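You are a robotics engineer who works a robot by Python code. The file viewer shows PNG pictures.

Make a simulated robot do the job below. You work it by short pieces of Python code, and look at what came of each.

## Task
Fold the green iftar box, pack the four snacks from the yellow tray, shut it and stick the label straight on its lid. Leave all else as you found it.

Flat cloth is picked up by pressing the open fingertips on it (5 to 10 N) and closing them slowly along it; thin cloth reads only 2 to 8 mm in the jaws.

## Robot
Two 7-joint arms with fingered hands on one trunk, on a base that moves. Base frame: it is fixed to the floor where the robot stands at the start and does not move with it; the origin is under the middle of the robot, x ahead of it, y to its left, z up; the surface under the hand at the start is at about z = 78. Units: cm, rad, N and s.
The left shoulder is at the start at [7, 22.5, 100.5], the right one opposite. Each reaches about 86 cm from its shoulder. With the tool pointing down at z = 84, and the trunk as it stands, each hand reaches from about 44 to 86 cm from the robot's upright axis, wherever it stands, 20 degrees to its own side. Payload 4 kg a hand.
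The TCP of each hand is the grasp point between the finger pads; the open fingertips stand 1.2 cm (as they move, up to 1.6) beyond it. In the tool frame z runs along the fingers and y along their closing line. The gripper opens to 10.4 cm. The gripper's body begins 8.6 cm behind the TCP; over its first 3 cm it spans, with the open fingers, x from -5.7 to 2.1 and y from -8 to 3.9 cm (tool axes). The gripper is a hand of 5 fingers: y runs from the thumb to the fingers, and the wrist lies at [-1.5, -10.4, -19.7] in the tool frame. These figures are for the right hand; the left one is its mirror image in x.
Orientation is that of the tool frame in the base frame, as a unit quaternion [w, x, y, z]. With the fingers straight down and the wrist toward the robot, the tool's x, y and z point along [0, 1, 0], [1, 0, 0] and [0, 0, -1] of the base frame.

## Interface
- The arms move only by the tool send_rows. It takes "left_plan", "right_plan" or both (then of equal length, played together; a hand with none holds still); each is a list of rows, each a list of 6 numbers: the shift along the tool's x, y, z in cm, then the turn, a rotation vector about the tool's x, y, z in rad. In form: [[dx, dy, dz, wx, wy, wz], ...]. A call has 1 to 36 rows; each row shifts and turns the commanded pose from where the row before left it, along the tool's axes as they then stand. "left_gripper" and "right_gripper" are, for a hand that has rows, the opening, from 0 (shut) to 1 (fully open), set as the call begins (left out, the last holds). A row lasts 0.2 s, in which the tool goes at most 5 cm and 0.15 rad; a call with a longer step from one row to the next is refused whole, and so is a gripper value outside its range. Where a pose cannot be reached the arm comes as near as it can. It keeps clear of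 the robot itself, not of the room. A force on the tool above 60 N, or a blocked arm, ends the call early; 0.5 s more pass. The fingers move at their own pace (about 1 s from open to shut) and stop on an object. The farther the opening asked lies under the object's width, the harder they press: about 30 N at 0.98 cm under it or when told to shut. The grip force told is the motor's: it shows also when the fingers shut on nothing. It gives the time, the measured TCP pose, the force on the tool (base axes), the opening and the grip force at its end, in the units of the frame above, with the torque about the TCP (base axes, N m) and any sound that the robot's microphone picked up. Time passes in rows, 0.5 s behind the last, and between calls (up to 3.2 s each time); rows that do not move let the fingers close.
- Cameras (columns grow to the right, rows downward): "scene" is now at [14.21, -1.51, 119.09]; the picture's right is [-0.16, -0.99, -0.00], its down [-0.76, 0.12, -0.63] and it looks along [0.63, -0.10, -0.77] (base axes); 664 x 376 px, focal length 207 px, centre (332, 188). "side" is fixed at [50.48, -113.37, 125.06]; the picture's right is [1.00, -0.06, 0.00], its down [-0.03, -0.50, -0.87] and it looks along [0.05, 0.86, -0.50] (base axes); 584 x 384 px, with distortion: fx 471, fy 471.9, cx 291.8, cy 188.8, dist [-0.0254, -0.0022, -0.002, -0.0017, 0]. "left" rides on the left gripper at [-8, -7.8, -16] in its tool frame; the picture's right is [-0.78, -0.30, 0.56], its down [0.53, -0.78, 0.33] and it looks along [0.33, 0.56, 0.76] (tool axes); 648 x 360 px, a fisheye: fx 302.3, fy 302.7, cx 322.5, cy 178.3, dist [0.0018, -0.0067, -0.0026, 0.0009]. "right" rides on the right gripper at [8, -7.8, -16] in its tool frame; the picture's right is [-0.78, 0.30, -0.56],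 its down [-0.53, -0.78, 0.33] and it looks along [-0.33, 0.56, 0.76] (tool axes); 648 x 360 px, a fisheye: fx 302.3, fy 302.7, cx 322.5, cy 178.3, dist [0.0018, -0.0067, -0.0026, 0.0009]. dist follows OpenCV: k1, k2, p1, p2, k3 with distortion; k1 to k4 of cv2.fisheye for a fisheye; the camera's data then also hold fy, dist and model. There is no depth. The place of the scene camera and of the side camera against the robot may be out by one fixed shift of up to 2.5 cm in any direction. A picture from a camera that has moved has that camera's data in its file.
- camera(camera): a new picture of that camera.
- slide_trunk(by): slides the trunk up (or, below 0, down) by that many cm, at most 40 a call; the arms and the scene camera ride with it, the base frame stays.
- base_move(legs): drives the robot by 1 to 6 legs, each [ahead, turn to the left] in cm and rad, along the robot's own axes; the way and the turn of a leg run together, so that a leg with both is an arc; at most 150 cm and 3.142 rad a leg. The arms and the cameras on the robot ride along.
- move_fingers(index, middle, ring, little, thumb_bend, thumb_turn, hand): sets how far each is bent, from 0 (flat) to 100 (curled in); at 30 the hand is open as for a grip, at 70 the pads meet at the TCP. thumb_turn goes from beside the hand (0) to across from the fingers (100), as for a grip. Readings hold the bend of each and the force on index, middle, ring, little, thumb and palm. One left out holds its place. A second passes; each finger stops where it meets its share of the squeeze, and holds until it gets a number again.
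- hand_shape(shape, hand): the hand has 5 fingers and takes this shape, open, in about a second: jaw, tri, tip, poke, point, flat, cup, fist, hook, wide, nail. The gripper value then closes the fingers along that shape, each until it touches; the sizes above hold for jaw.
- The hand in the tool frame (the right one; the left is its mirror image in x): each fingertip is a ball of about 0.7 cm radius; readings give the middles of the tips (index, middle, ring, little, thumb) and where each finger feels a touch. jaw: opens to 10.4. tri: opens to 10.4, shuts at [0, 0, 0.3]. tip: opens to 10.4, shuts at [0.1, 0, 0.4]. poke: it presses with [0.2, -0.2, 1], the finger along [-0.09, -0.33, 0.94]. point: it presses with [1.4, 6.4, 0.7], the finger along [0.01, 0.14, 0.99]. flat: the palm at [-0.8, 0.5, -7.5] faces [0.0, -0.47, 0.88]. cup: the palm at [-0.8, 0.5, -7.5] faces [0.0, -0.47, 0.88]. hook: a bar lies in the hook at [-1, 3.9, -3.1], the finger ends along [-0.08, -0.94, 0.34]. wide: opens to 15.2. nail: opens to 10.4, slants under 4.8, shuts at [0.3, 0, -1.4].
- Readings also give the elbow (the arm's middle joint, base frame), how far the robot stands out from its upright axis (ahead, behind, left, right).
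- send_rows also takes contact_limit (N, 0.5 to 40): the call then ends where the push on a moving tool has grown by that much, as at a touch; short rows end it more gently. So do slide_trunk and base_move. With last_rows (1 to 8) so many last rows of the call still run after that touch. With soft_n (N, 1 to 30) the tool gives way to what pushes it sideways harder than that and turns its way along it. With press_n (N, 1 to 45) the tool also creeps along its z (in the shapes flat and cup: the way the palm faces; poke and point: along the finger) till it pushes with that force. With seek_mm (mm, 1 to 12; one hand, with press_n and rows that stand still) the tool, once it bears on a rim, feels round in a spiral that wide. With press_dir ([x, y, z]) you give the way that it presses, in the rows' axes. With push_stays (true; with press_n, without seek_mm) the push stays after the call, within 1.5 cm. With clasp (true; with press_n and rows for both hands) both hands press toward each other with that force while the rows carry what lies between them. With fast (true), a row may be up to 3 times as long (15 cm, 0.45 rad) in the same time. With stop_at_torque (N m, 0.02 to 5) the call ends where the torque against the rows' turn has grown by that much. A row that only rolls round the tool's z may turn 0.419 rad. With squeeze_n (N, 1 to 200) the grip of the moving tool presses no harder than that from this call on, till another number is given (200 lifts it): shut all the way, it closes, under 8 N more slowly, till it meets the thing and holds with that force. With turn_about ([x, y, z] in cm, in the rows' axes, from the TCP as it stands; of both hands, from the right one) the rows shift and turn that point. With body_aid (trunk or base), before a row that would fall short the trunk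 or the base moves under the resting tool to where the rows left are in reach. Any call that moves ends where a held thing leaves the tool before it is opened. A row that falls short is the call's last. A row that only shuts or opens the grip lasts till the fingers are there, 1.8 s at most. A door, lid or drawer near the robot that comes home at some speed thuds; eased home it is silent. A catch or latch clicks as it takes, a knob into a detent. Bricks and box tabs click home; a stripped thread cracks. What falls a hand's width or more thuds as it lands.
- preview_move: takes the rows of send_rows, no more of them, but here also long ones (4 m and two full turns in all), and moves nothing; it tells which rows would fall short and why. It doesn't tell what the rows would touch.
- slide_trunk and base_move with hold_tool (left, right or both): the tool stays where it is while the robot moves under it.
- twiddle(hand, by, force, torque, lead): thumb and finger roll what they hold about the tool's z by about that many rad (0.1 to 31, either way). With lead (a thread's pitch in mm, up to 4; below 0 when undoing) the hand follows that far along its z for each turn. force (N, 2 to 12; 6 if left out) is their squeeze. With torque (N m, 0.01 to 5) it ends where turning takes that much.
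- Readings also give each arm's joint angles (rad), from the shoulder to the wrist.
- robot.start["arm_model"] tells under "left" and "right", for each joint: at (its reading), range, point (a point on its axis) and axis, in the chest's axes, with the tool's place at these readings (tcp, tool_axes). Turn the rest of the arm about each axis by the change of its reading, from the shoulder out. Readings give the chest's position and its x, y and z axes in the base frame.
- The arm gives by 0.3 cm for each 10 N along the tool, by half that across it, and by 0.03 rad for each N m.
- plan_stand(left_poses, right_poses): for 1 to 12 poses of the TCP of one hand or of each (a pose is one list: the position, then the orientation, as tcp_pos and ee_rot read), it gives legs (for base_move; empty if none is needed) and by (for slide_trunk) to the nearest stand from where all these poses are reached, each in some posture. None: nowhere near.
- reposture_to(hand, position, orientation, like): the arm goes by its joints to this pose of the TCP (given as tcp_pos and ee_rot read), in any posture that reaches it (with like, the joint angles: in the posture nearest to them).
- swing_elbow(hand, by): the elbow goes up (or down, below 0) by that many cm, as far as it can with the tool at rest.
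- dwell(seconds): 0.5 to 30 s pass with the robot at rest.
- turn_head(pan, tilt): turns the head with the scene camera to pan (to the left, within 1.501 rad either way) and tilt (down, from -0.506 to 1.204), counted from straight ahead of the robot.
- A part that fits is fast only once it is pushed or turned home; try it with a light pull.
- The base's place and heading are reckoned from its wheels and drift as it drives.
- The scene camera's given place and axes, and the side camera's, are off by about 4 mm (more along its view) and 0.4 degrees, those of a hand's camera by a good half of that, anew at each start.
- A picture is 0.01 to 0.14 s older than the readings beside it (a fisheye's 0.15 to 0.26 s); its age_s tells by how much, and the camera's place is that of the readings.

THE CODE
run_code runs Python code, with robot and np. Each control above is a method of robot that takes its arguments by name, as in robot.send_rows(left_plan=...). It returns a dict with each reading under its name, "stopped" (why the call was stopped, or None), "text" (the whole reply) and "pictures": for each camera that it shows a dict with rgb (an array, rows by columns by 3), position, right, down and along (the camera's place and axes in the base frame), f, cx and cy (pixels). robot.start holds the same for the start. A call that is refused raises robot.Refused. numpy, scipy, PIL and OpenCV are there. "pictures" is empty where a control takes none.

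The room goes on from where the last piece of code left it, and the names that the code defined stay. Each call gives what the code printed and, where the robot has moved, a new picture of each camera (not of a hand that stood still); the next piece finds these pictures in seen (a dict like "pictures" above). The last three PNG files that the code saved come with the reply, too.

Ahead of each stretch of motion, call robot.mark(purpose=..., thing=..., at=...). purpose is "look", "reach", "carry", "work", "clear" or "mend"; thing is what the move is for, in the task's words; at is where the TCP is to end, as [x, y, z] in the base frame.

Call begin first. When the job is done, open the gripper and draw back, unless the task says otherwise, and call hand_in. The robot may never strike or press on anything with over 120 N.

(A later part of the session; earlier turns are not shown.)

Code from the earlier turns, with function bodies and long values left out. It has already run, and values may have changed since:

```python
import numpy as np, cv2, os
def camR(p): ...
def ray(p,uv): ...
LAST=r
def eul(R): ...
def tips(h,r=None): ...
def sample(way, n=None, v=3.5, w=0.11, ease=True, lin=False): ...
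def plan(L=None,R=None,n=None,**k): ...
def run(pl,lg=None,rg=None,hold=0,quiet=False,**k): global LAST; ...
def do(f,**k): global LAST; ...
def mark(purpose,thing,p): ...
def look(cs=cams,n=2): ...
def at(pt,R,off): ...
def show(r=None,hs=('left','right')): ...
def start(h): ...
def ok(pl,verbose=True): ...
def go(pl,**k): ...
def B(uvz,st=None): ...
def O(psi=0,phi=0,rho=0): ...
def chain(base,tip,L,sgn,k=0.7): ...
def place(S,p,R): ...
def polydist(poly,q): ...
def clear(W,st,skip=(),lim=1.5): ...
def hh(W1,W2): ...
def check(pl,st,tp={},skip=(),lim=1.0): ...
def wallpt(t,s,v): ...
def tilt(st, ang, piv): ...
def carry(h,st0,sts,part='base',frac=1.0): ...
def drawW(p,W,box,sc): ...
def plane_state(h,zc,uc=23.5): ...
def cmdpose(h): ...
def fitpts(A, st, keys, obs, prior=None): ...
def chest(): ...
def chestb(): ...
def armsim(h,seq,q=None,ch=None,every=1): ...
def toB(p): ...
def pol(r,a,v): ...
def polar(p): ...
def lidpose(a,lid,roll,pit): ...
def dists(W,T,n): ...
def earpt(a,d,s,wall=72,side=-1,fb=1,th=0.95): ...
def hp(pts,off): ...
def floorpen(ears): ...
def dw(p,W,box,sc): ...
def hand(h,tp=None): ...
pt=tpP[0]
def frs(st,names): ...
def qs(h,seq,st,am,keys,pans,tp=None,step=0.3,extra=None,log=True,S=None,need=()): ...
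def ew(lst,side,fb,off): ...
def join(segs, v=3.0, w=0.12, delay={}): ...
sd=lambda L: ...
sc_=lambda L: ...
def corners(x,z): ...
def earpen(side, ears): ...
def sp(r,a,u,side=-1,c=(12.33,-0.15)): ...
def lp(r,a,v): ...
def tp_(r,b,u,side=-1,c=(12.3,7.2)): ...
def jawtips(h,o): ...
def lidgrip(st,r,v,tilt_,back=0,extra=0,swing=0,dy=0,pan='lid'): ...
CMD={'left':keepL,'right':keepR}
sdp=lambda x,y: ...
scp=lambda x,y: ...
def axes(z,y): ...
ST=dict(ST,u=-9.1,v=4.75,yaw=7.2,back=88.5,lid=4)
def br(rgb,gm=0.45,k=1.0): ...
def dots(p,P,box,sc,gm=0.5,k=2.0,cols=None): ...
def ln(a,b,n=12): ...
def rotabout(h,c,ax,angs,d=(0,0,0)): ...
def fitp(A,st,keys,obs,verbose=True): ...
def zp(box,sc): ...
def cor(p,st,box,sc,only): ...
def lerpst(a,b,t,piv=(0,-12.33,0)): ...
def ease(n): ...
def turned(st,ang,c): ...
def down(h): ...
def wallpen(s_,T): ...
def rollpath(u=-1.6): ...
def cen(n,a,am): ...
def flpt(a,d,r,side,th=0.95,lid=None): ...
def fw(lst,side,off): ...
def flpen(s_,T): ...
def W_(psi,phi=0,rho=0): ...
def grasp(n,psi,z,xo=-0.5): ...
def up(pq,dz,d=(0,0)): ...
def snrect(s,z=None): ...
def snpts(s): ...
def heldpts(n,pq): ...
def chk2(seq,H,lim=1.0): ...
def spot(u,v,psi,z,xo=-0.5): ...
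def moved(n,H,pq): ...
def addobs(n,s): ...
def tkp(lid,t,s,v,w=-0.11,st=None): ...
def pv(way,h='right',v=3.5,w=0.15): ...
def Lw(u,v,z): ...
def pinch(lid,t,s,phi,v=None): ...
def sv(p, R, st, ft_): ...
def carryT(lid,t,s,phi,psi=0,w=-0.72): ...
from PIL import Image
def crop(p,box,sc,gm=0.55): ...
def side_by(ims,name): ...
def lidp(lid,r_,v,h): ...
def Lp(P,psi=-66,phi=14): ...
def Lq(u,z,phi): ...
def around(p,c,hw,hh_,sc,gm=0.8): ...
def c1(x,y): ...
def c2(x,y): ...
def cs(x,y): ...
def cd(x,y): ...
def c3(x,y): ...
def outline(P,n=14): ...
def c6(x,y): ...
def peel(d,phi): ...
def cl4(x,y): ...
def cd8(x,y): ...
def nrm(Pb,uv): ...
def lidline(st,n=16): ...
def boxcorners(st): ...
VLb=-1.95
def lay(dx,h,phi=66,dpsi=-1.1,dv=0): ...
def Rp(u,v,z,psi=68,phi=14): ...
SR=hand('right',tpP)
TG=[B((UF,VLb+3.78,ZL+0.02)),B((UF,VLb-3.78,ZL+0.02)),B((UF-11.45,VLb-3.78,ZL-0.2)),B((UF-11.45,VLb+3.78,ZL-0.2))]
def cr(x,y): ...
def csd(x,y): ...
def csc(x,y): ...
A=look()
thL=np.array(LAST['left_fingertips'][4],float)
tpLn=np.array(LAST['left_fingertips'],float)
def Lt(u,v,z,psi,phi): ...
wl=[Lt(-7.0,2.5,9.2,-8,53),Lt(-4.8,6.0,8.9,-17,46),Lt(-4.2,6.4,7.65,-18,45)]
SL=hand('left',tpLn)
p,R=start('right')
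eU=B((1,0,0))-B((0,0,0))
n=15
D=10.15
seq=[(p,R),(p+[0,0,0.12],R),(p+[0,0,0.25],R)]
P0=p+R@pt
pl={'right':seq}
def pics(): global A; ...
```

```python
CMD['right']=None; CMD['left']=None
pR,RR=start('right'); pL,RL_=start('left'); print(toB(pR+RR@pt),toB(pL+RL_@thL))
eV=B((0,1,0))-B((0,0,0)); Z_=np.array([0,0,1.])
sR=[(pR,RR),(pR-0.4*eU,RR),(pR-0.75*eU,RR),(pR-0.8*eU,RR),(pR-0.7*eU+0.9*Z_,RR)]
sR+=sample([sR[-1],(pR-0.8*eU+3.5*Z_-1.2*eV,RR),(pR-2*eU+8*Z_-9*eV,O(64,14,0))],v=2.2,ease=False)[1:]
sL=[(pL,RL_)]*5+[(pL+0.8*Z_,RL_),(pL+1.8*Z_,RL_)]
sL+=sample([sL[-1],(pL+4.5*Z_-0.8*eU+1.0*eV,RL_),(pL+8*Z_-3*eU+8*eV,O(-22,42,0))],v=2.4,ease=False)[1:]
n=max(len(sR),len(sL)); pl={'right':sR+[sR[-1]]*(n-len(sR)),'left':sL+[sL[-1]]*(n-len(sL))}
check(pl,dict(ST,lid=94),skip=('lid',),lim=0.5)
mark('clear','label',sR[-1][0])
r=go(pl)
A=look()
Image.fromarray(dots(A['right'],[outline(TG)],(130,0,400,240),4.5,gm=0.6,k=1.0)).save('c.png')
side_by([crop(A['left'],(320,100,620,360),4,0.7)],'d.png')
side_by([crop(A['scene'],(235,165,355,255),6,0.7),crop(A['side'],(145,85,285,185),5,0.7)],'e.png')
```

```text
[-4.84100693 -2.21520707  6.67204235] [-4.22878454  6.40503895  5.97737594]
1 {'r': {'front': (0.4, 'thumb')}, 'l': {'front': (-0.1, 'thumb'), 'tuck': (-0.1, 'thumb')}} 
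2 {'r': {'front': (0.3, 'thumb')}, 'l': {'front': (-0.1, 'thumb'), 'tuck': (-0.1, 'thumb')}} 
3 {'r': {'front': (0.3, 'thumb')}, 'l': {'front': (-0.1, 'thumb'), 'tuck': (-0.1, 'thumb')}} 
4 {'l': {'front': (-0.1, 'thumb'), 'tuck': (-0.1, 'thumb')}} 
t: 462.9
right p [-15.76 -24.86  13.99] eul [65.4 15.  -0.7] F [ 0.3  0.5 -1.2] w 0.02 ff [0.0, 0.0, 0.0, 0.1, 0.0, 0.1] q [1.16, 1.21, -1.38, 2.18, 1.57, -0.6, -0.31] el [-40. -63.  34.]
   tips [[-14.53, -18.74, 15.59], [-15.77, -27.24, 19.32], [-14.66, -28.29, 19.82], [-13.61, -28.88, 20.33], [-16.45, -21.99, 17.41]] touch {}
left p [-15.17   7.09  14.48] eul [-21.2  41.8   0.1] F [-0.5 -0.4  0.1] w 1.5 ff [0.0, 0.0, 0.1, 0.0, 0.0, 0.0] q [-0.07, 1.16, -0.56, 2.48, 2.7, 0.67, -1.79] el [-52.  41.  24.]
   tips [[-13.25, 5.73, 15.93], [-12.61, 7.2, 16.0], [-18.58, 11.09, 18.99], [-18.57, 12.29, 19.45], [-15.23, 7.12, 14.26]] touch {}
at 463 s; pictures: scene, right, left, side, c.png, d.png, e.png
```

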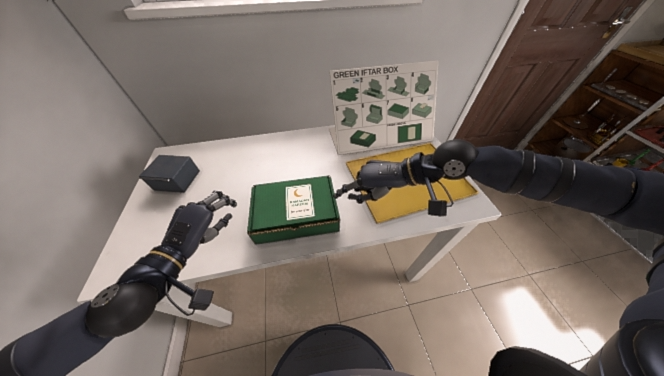

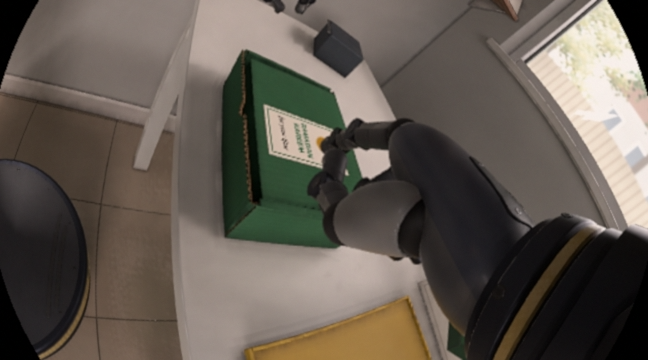

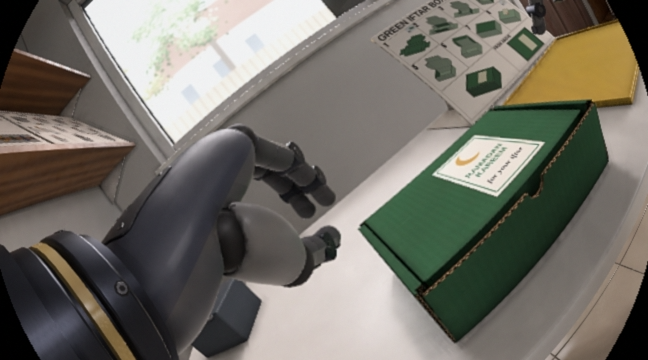

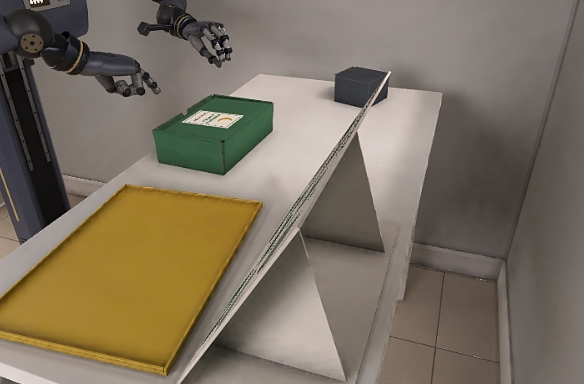

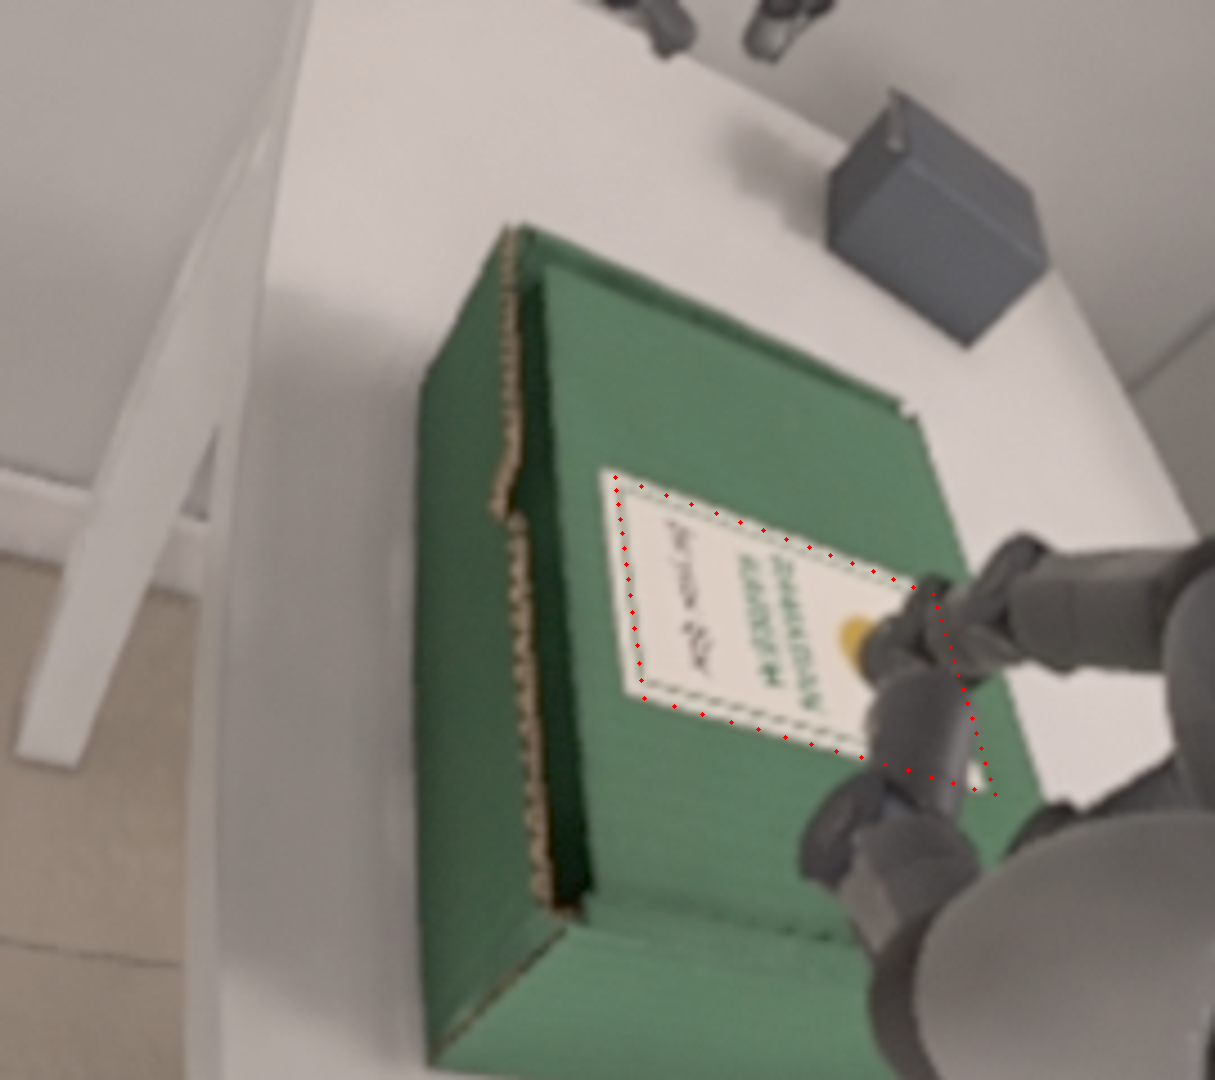

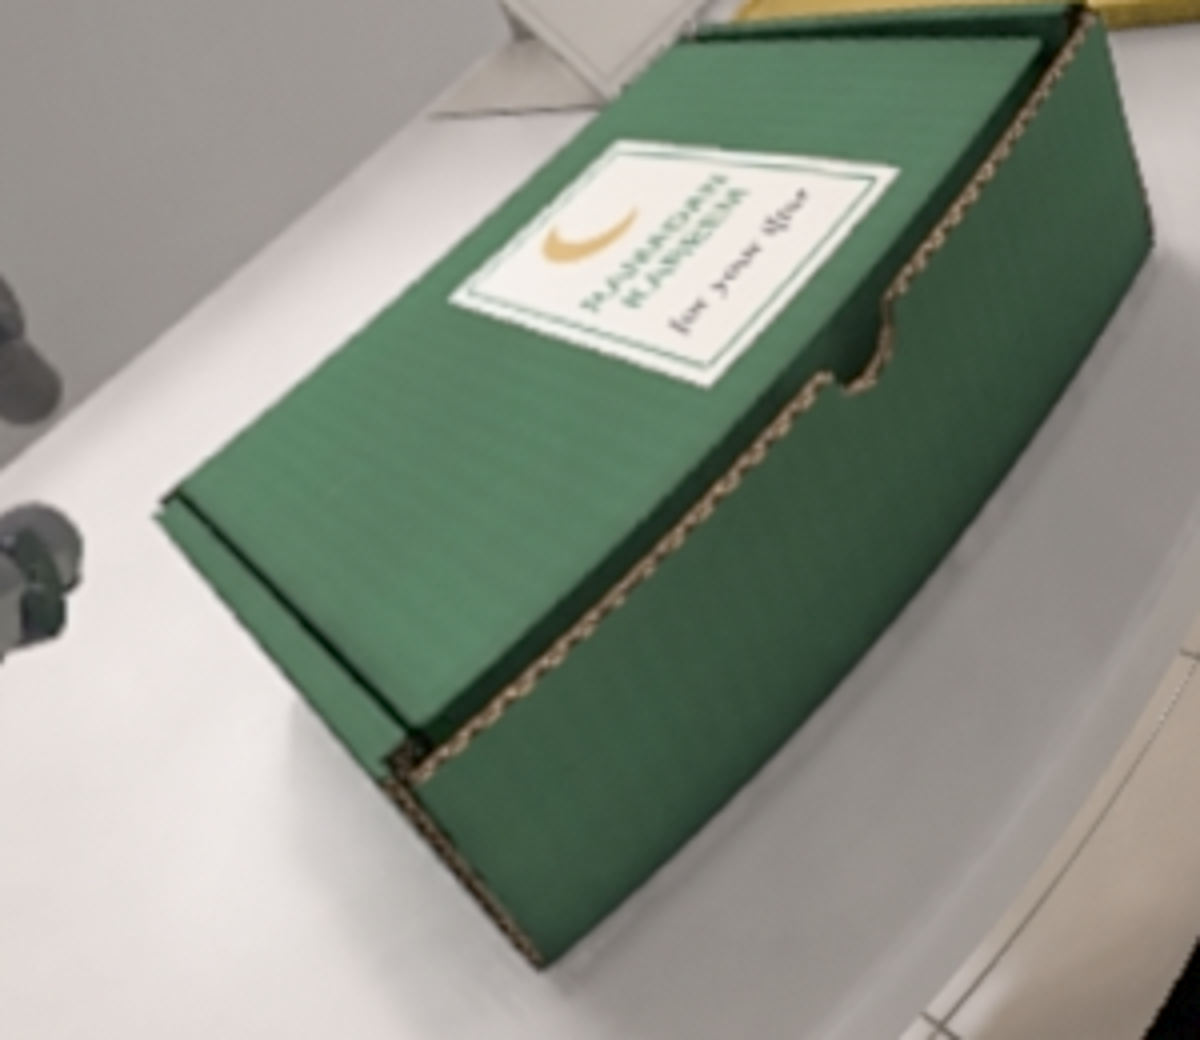

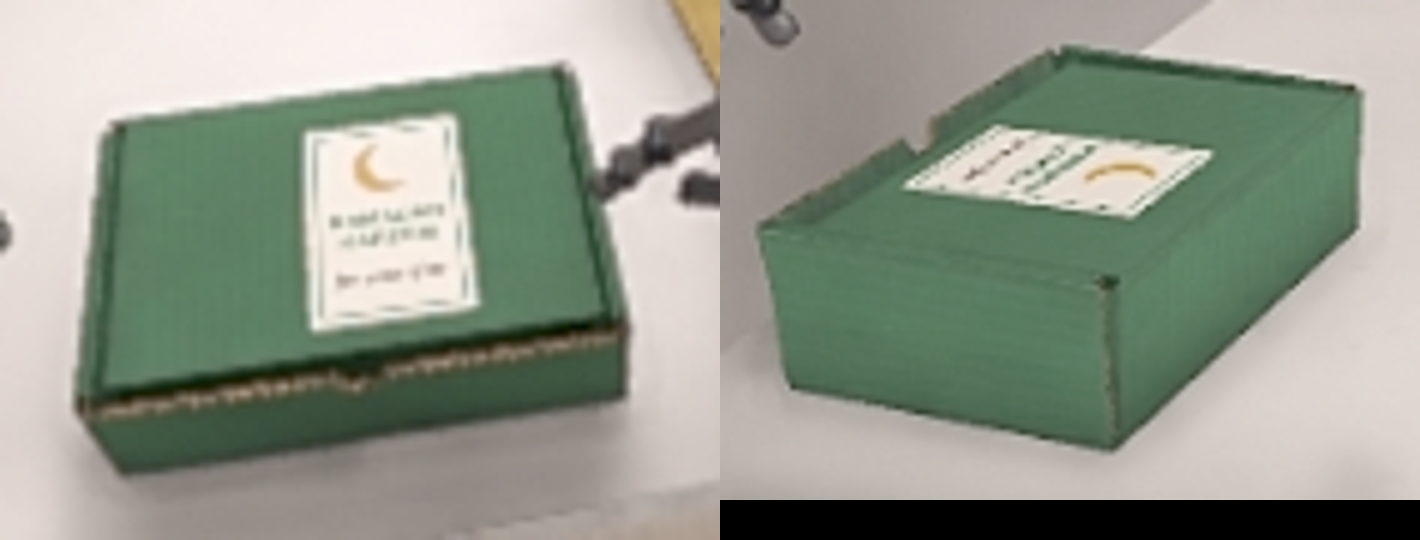

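```python
def rectify(Pc,lidpx,labpx):
    def nr(uv): d=camR(Pc)@ray(Pc,uv); return d[:2]/d[2]
    Hm=cv2.getPerspectiveTransform(np.array([nr(x) for x in lidpx],np.float32),np.array([(7.7,11.35),(-7.7,11.35),(-7.7,-11.35),(7.7,-11.35)],np.float32))
    L_=cv2.perspectiveTransform(np.array([[nr(x) for x in labpx]],np.float32),Hm)[0]
    ax=(L_[0]+L_[3]-L_[1]-L_[2])/2; ay=(L_[0]+L_[1]-L_[2]-L_[3])/2
    print(L_.round(2).tolist(),'centre',L_.mean(0).round(2),'angle',np.degrees(np.arctan2(ax[1],ax[0])).round(1),np.degrees(np.arctan2(-ay[0],ay[1])).round(1))
f=lambda x,y:(320+x/4-0.5,100+y/4-0.5)
rectify(A['left'],[f(182,490),f(425,728),f(1042,40),f(690,42)],[f(447,298),f(708,388),f(900,169),f(618,140)])
f=lambda x,y:(235+x/6-0.5,165+y/6-0.5)
rectify(A['scene'],[f(126,124),f(104,392),f(606,314),f(556,68)],[f(304,131),f(312,333),f(481,305),f(455,113)])
pR,RR=start('right'); pL,RL_=start('left')
eR=(np.array([-14,-34,19.5]),W_(58,18,0)); eL_=(np.array([-11,19,20.0]),W_(-22,42,0))
pl=plan(L=[eL_],R=[eR],v=3.0)
check(pl,ST,lim=3.0)
mark('clear','green iftar box',eR[0])
r=go(pl,lg=1.0)
do('hand_shape',shape='jaw',hand='right')
show()
print(LAST['left_shape'],LAST['right_shape'])
A=look()
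side_by([crop(A['scene'],(235,165,355,255),6,0.7),crop(A['side'],(145,85,285,185),5,0.7)],'e.png')
```

```text
[[5.940000057220459, 2.130000114440918], [-6.130000114440918, 2.2899999618530273], [-6.159999847412109, -5.519999980926514], [6.019999980926514, -5.670000076293945]] centre [-0.08 -1.69] angle -0.7 0.2
[[5.650000095367432, 2.2300000190734863], [-6.329999923706055, 2.1700000762939453], [-6.210000038146973, -5.659999847412109], [5.510000228881836, -5.619999885559082]] centre [-0.35 -1.72] angle 0.2 -0.1
t: 465.2
left p [-11.22  18.92  20.08] eul [-21.7  41.5   0.2] F [ 0.6 -0.4  0.6] w 9.6 ff [0.0, 0.0, 0.0, 0.0, 0.0, 0.0] q [-0.12, 1.82, -0.47, 2.3, 2.15, 0.52, -0.65] el [-50.  44.  46.]
   tips [[-7.33, 16.34, 23.79], [-6.5, 18.05, 23.68], [-14.17, 22.84, 23.74], [-14.27, 24.0, 24.2], [-15.3, 20.53, 15.91]] touch {}
right p [-13.95 -34.07  19.29] eul [58.8 19.  -0.6] F [ 0.3 -0.2  0.5] w 0.02 ff [0.1, 0.1, 0.1, 0.1, 0.0, 0.0] q [1.14, 1.45, -1.25, 2.11, 2.0, -0.63, -0.67] el [-47. -66.  37.]
   tips [[-12.08, -28.24, 21.31], [-14.41, -36.75, 24.46], [-13.43, -37.95, 24.92], [-12.48, -38.68, 25.41], [-14.42, -31.34, 22.87]] touch {}
t: 466.2
left p [-11.23  18.91  20.09] eul [-21.8  41.5   0.2] F [ 0.2 -0.2  0. ] w 9.6 ff [0.0, 0.0, 0.1, 0.0, 0.1, 0.0] q [-0.12, 1.82, -0.47, 2.3, 2.15, 0.52, -0.65] el [-50.  44.  46.]
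   tips [[-7.34, 16.32, 23.79], [-6.51, 18.03, 23.69], [-14.17, 22.84, 23.75], [-14.27, 24.0, 24.21], [-15.3, 20.54, 15.92]] touch {}
right p [-13.96 -34.06  19.29] eul [58.8 18.9 -0.7] F [-0.3  0.2  0.1] w 9.64 ff [0.1, 0.0, 0.1, 0.0, 0.1, 0.1] q [1.14, 1.45, -1.25, 2.11, 2.0, -0.63, -0.67] el [-47. -66.  37.]
   tips [[-11.59, -28.88, 20.91], [-10.52, -30.46, 20.43], [-9.17, -31.42, 20.79], [-8.28, -32.86, 22.13], [-16.54, -38.08, 17.26]] touch {}
tri jaw
at 467 s; pictures: scene, right, left, side, e.png
```

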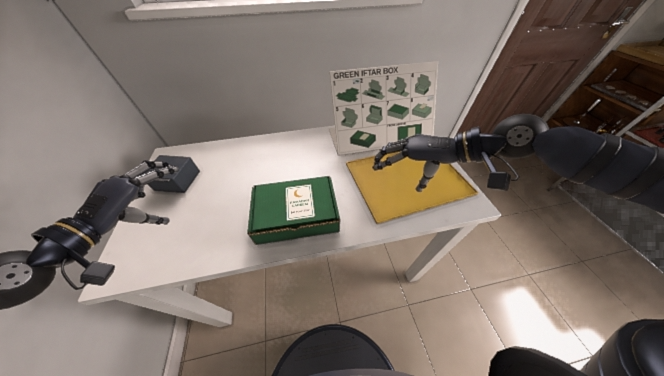

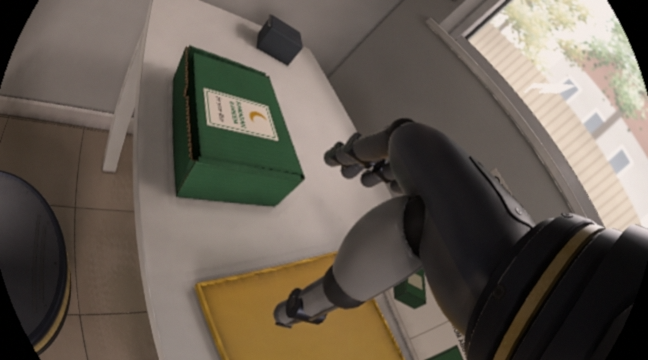

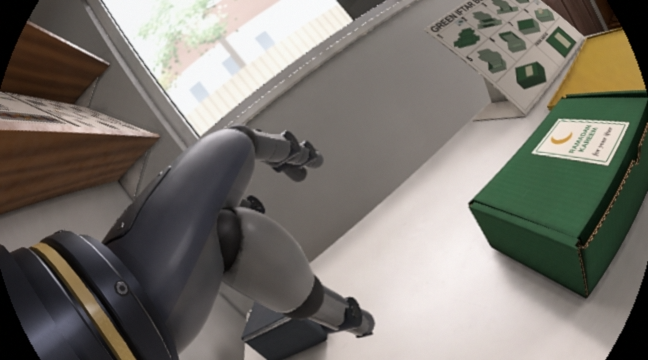

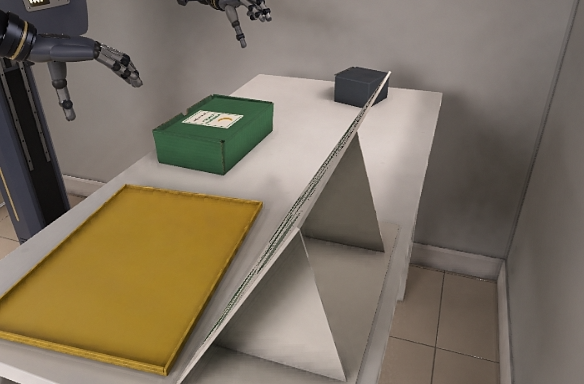

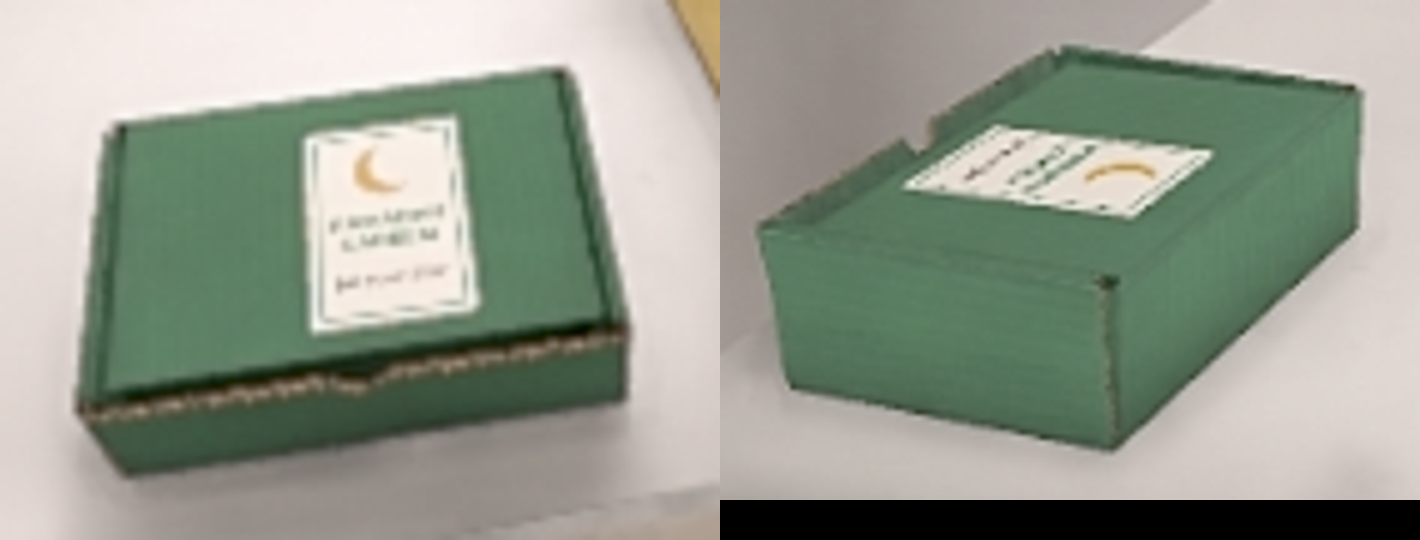

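```python
s0=robot.start['pictures']['side']
side_by([crop(s0,(0,40,470,384),2,0.8).resize((705,516)),crop(A['side'],(0,40,470,384),2,0.8).resize((705,516))],'c.png')
```

```text
at 467 s; pictures: c.png
```

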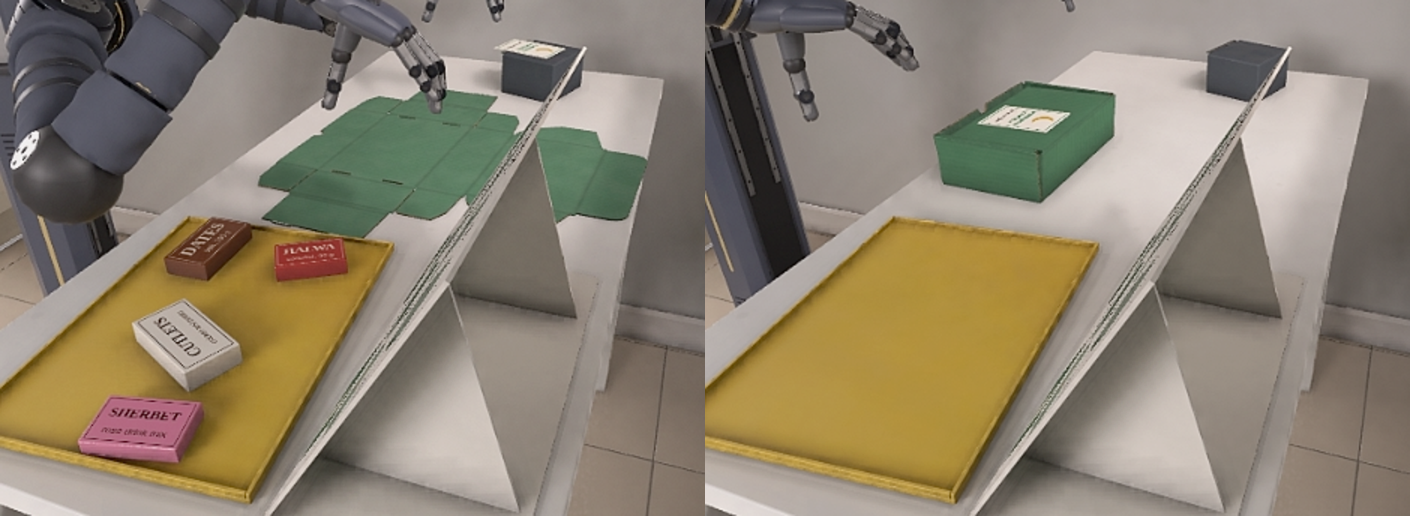

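Request:
hand_in()

```text
Handed in.
```

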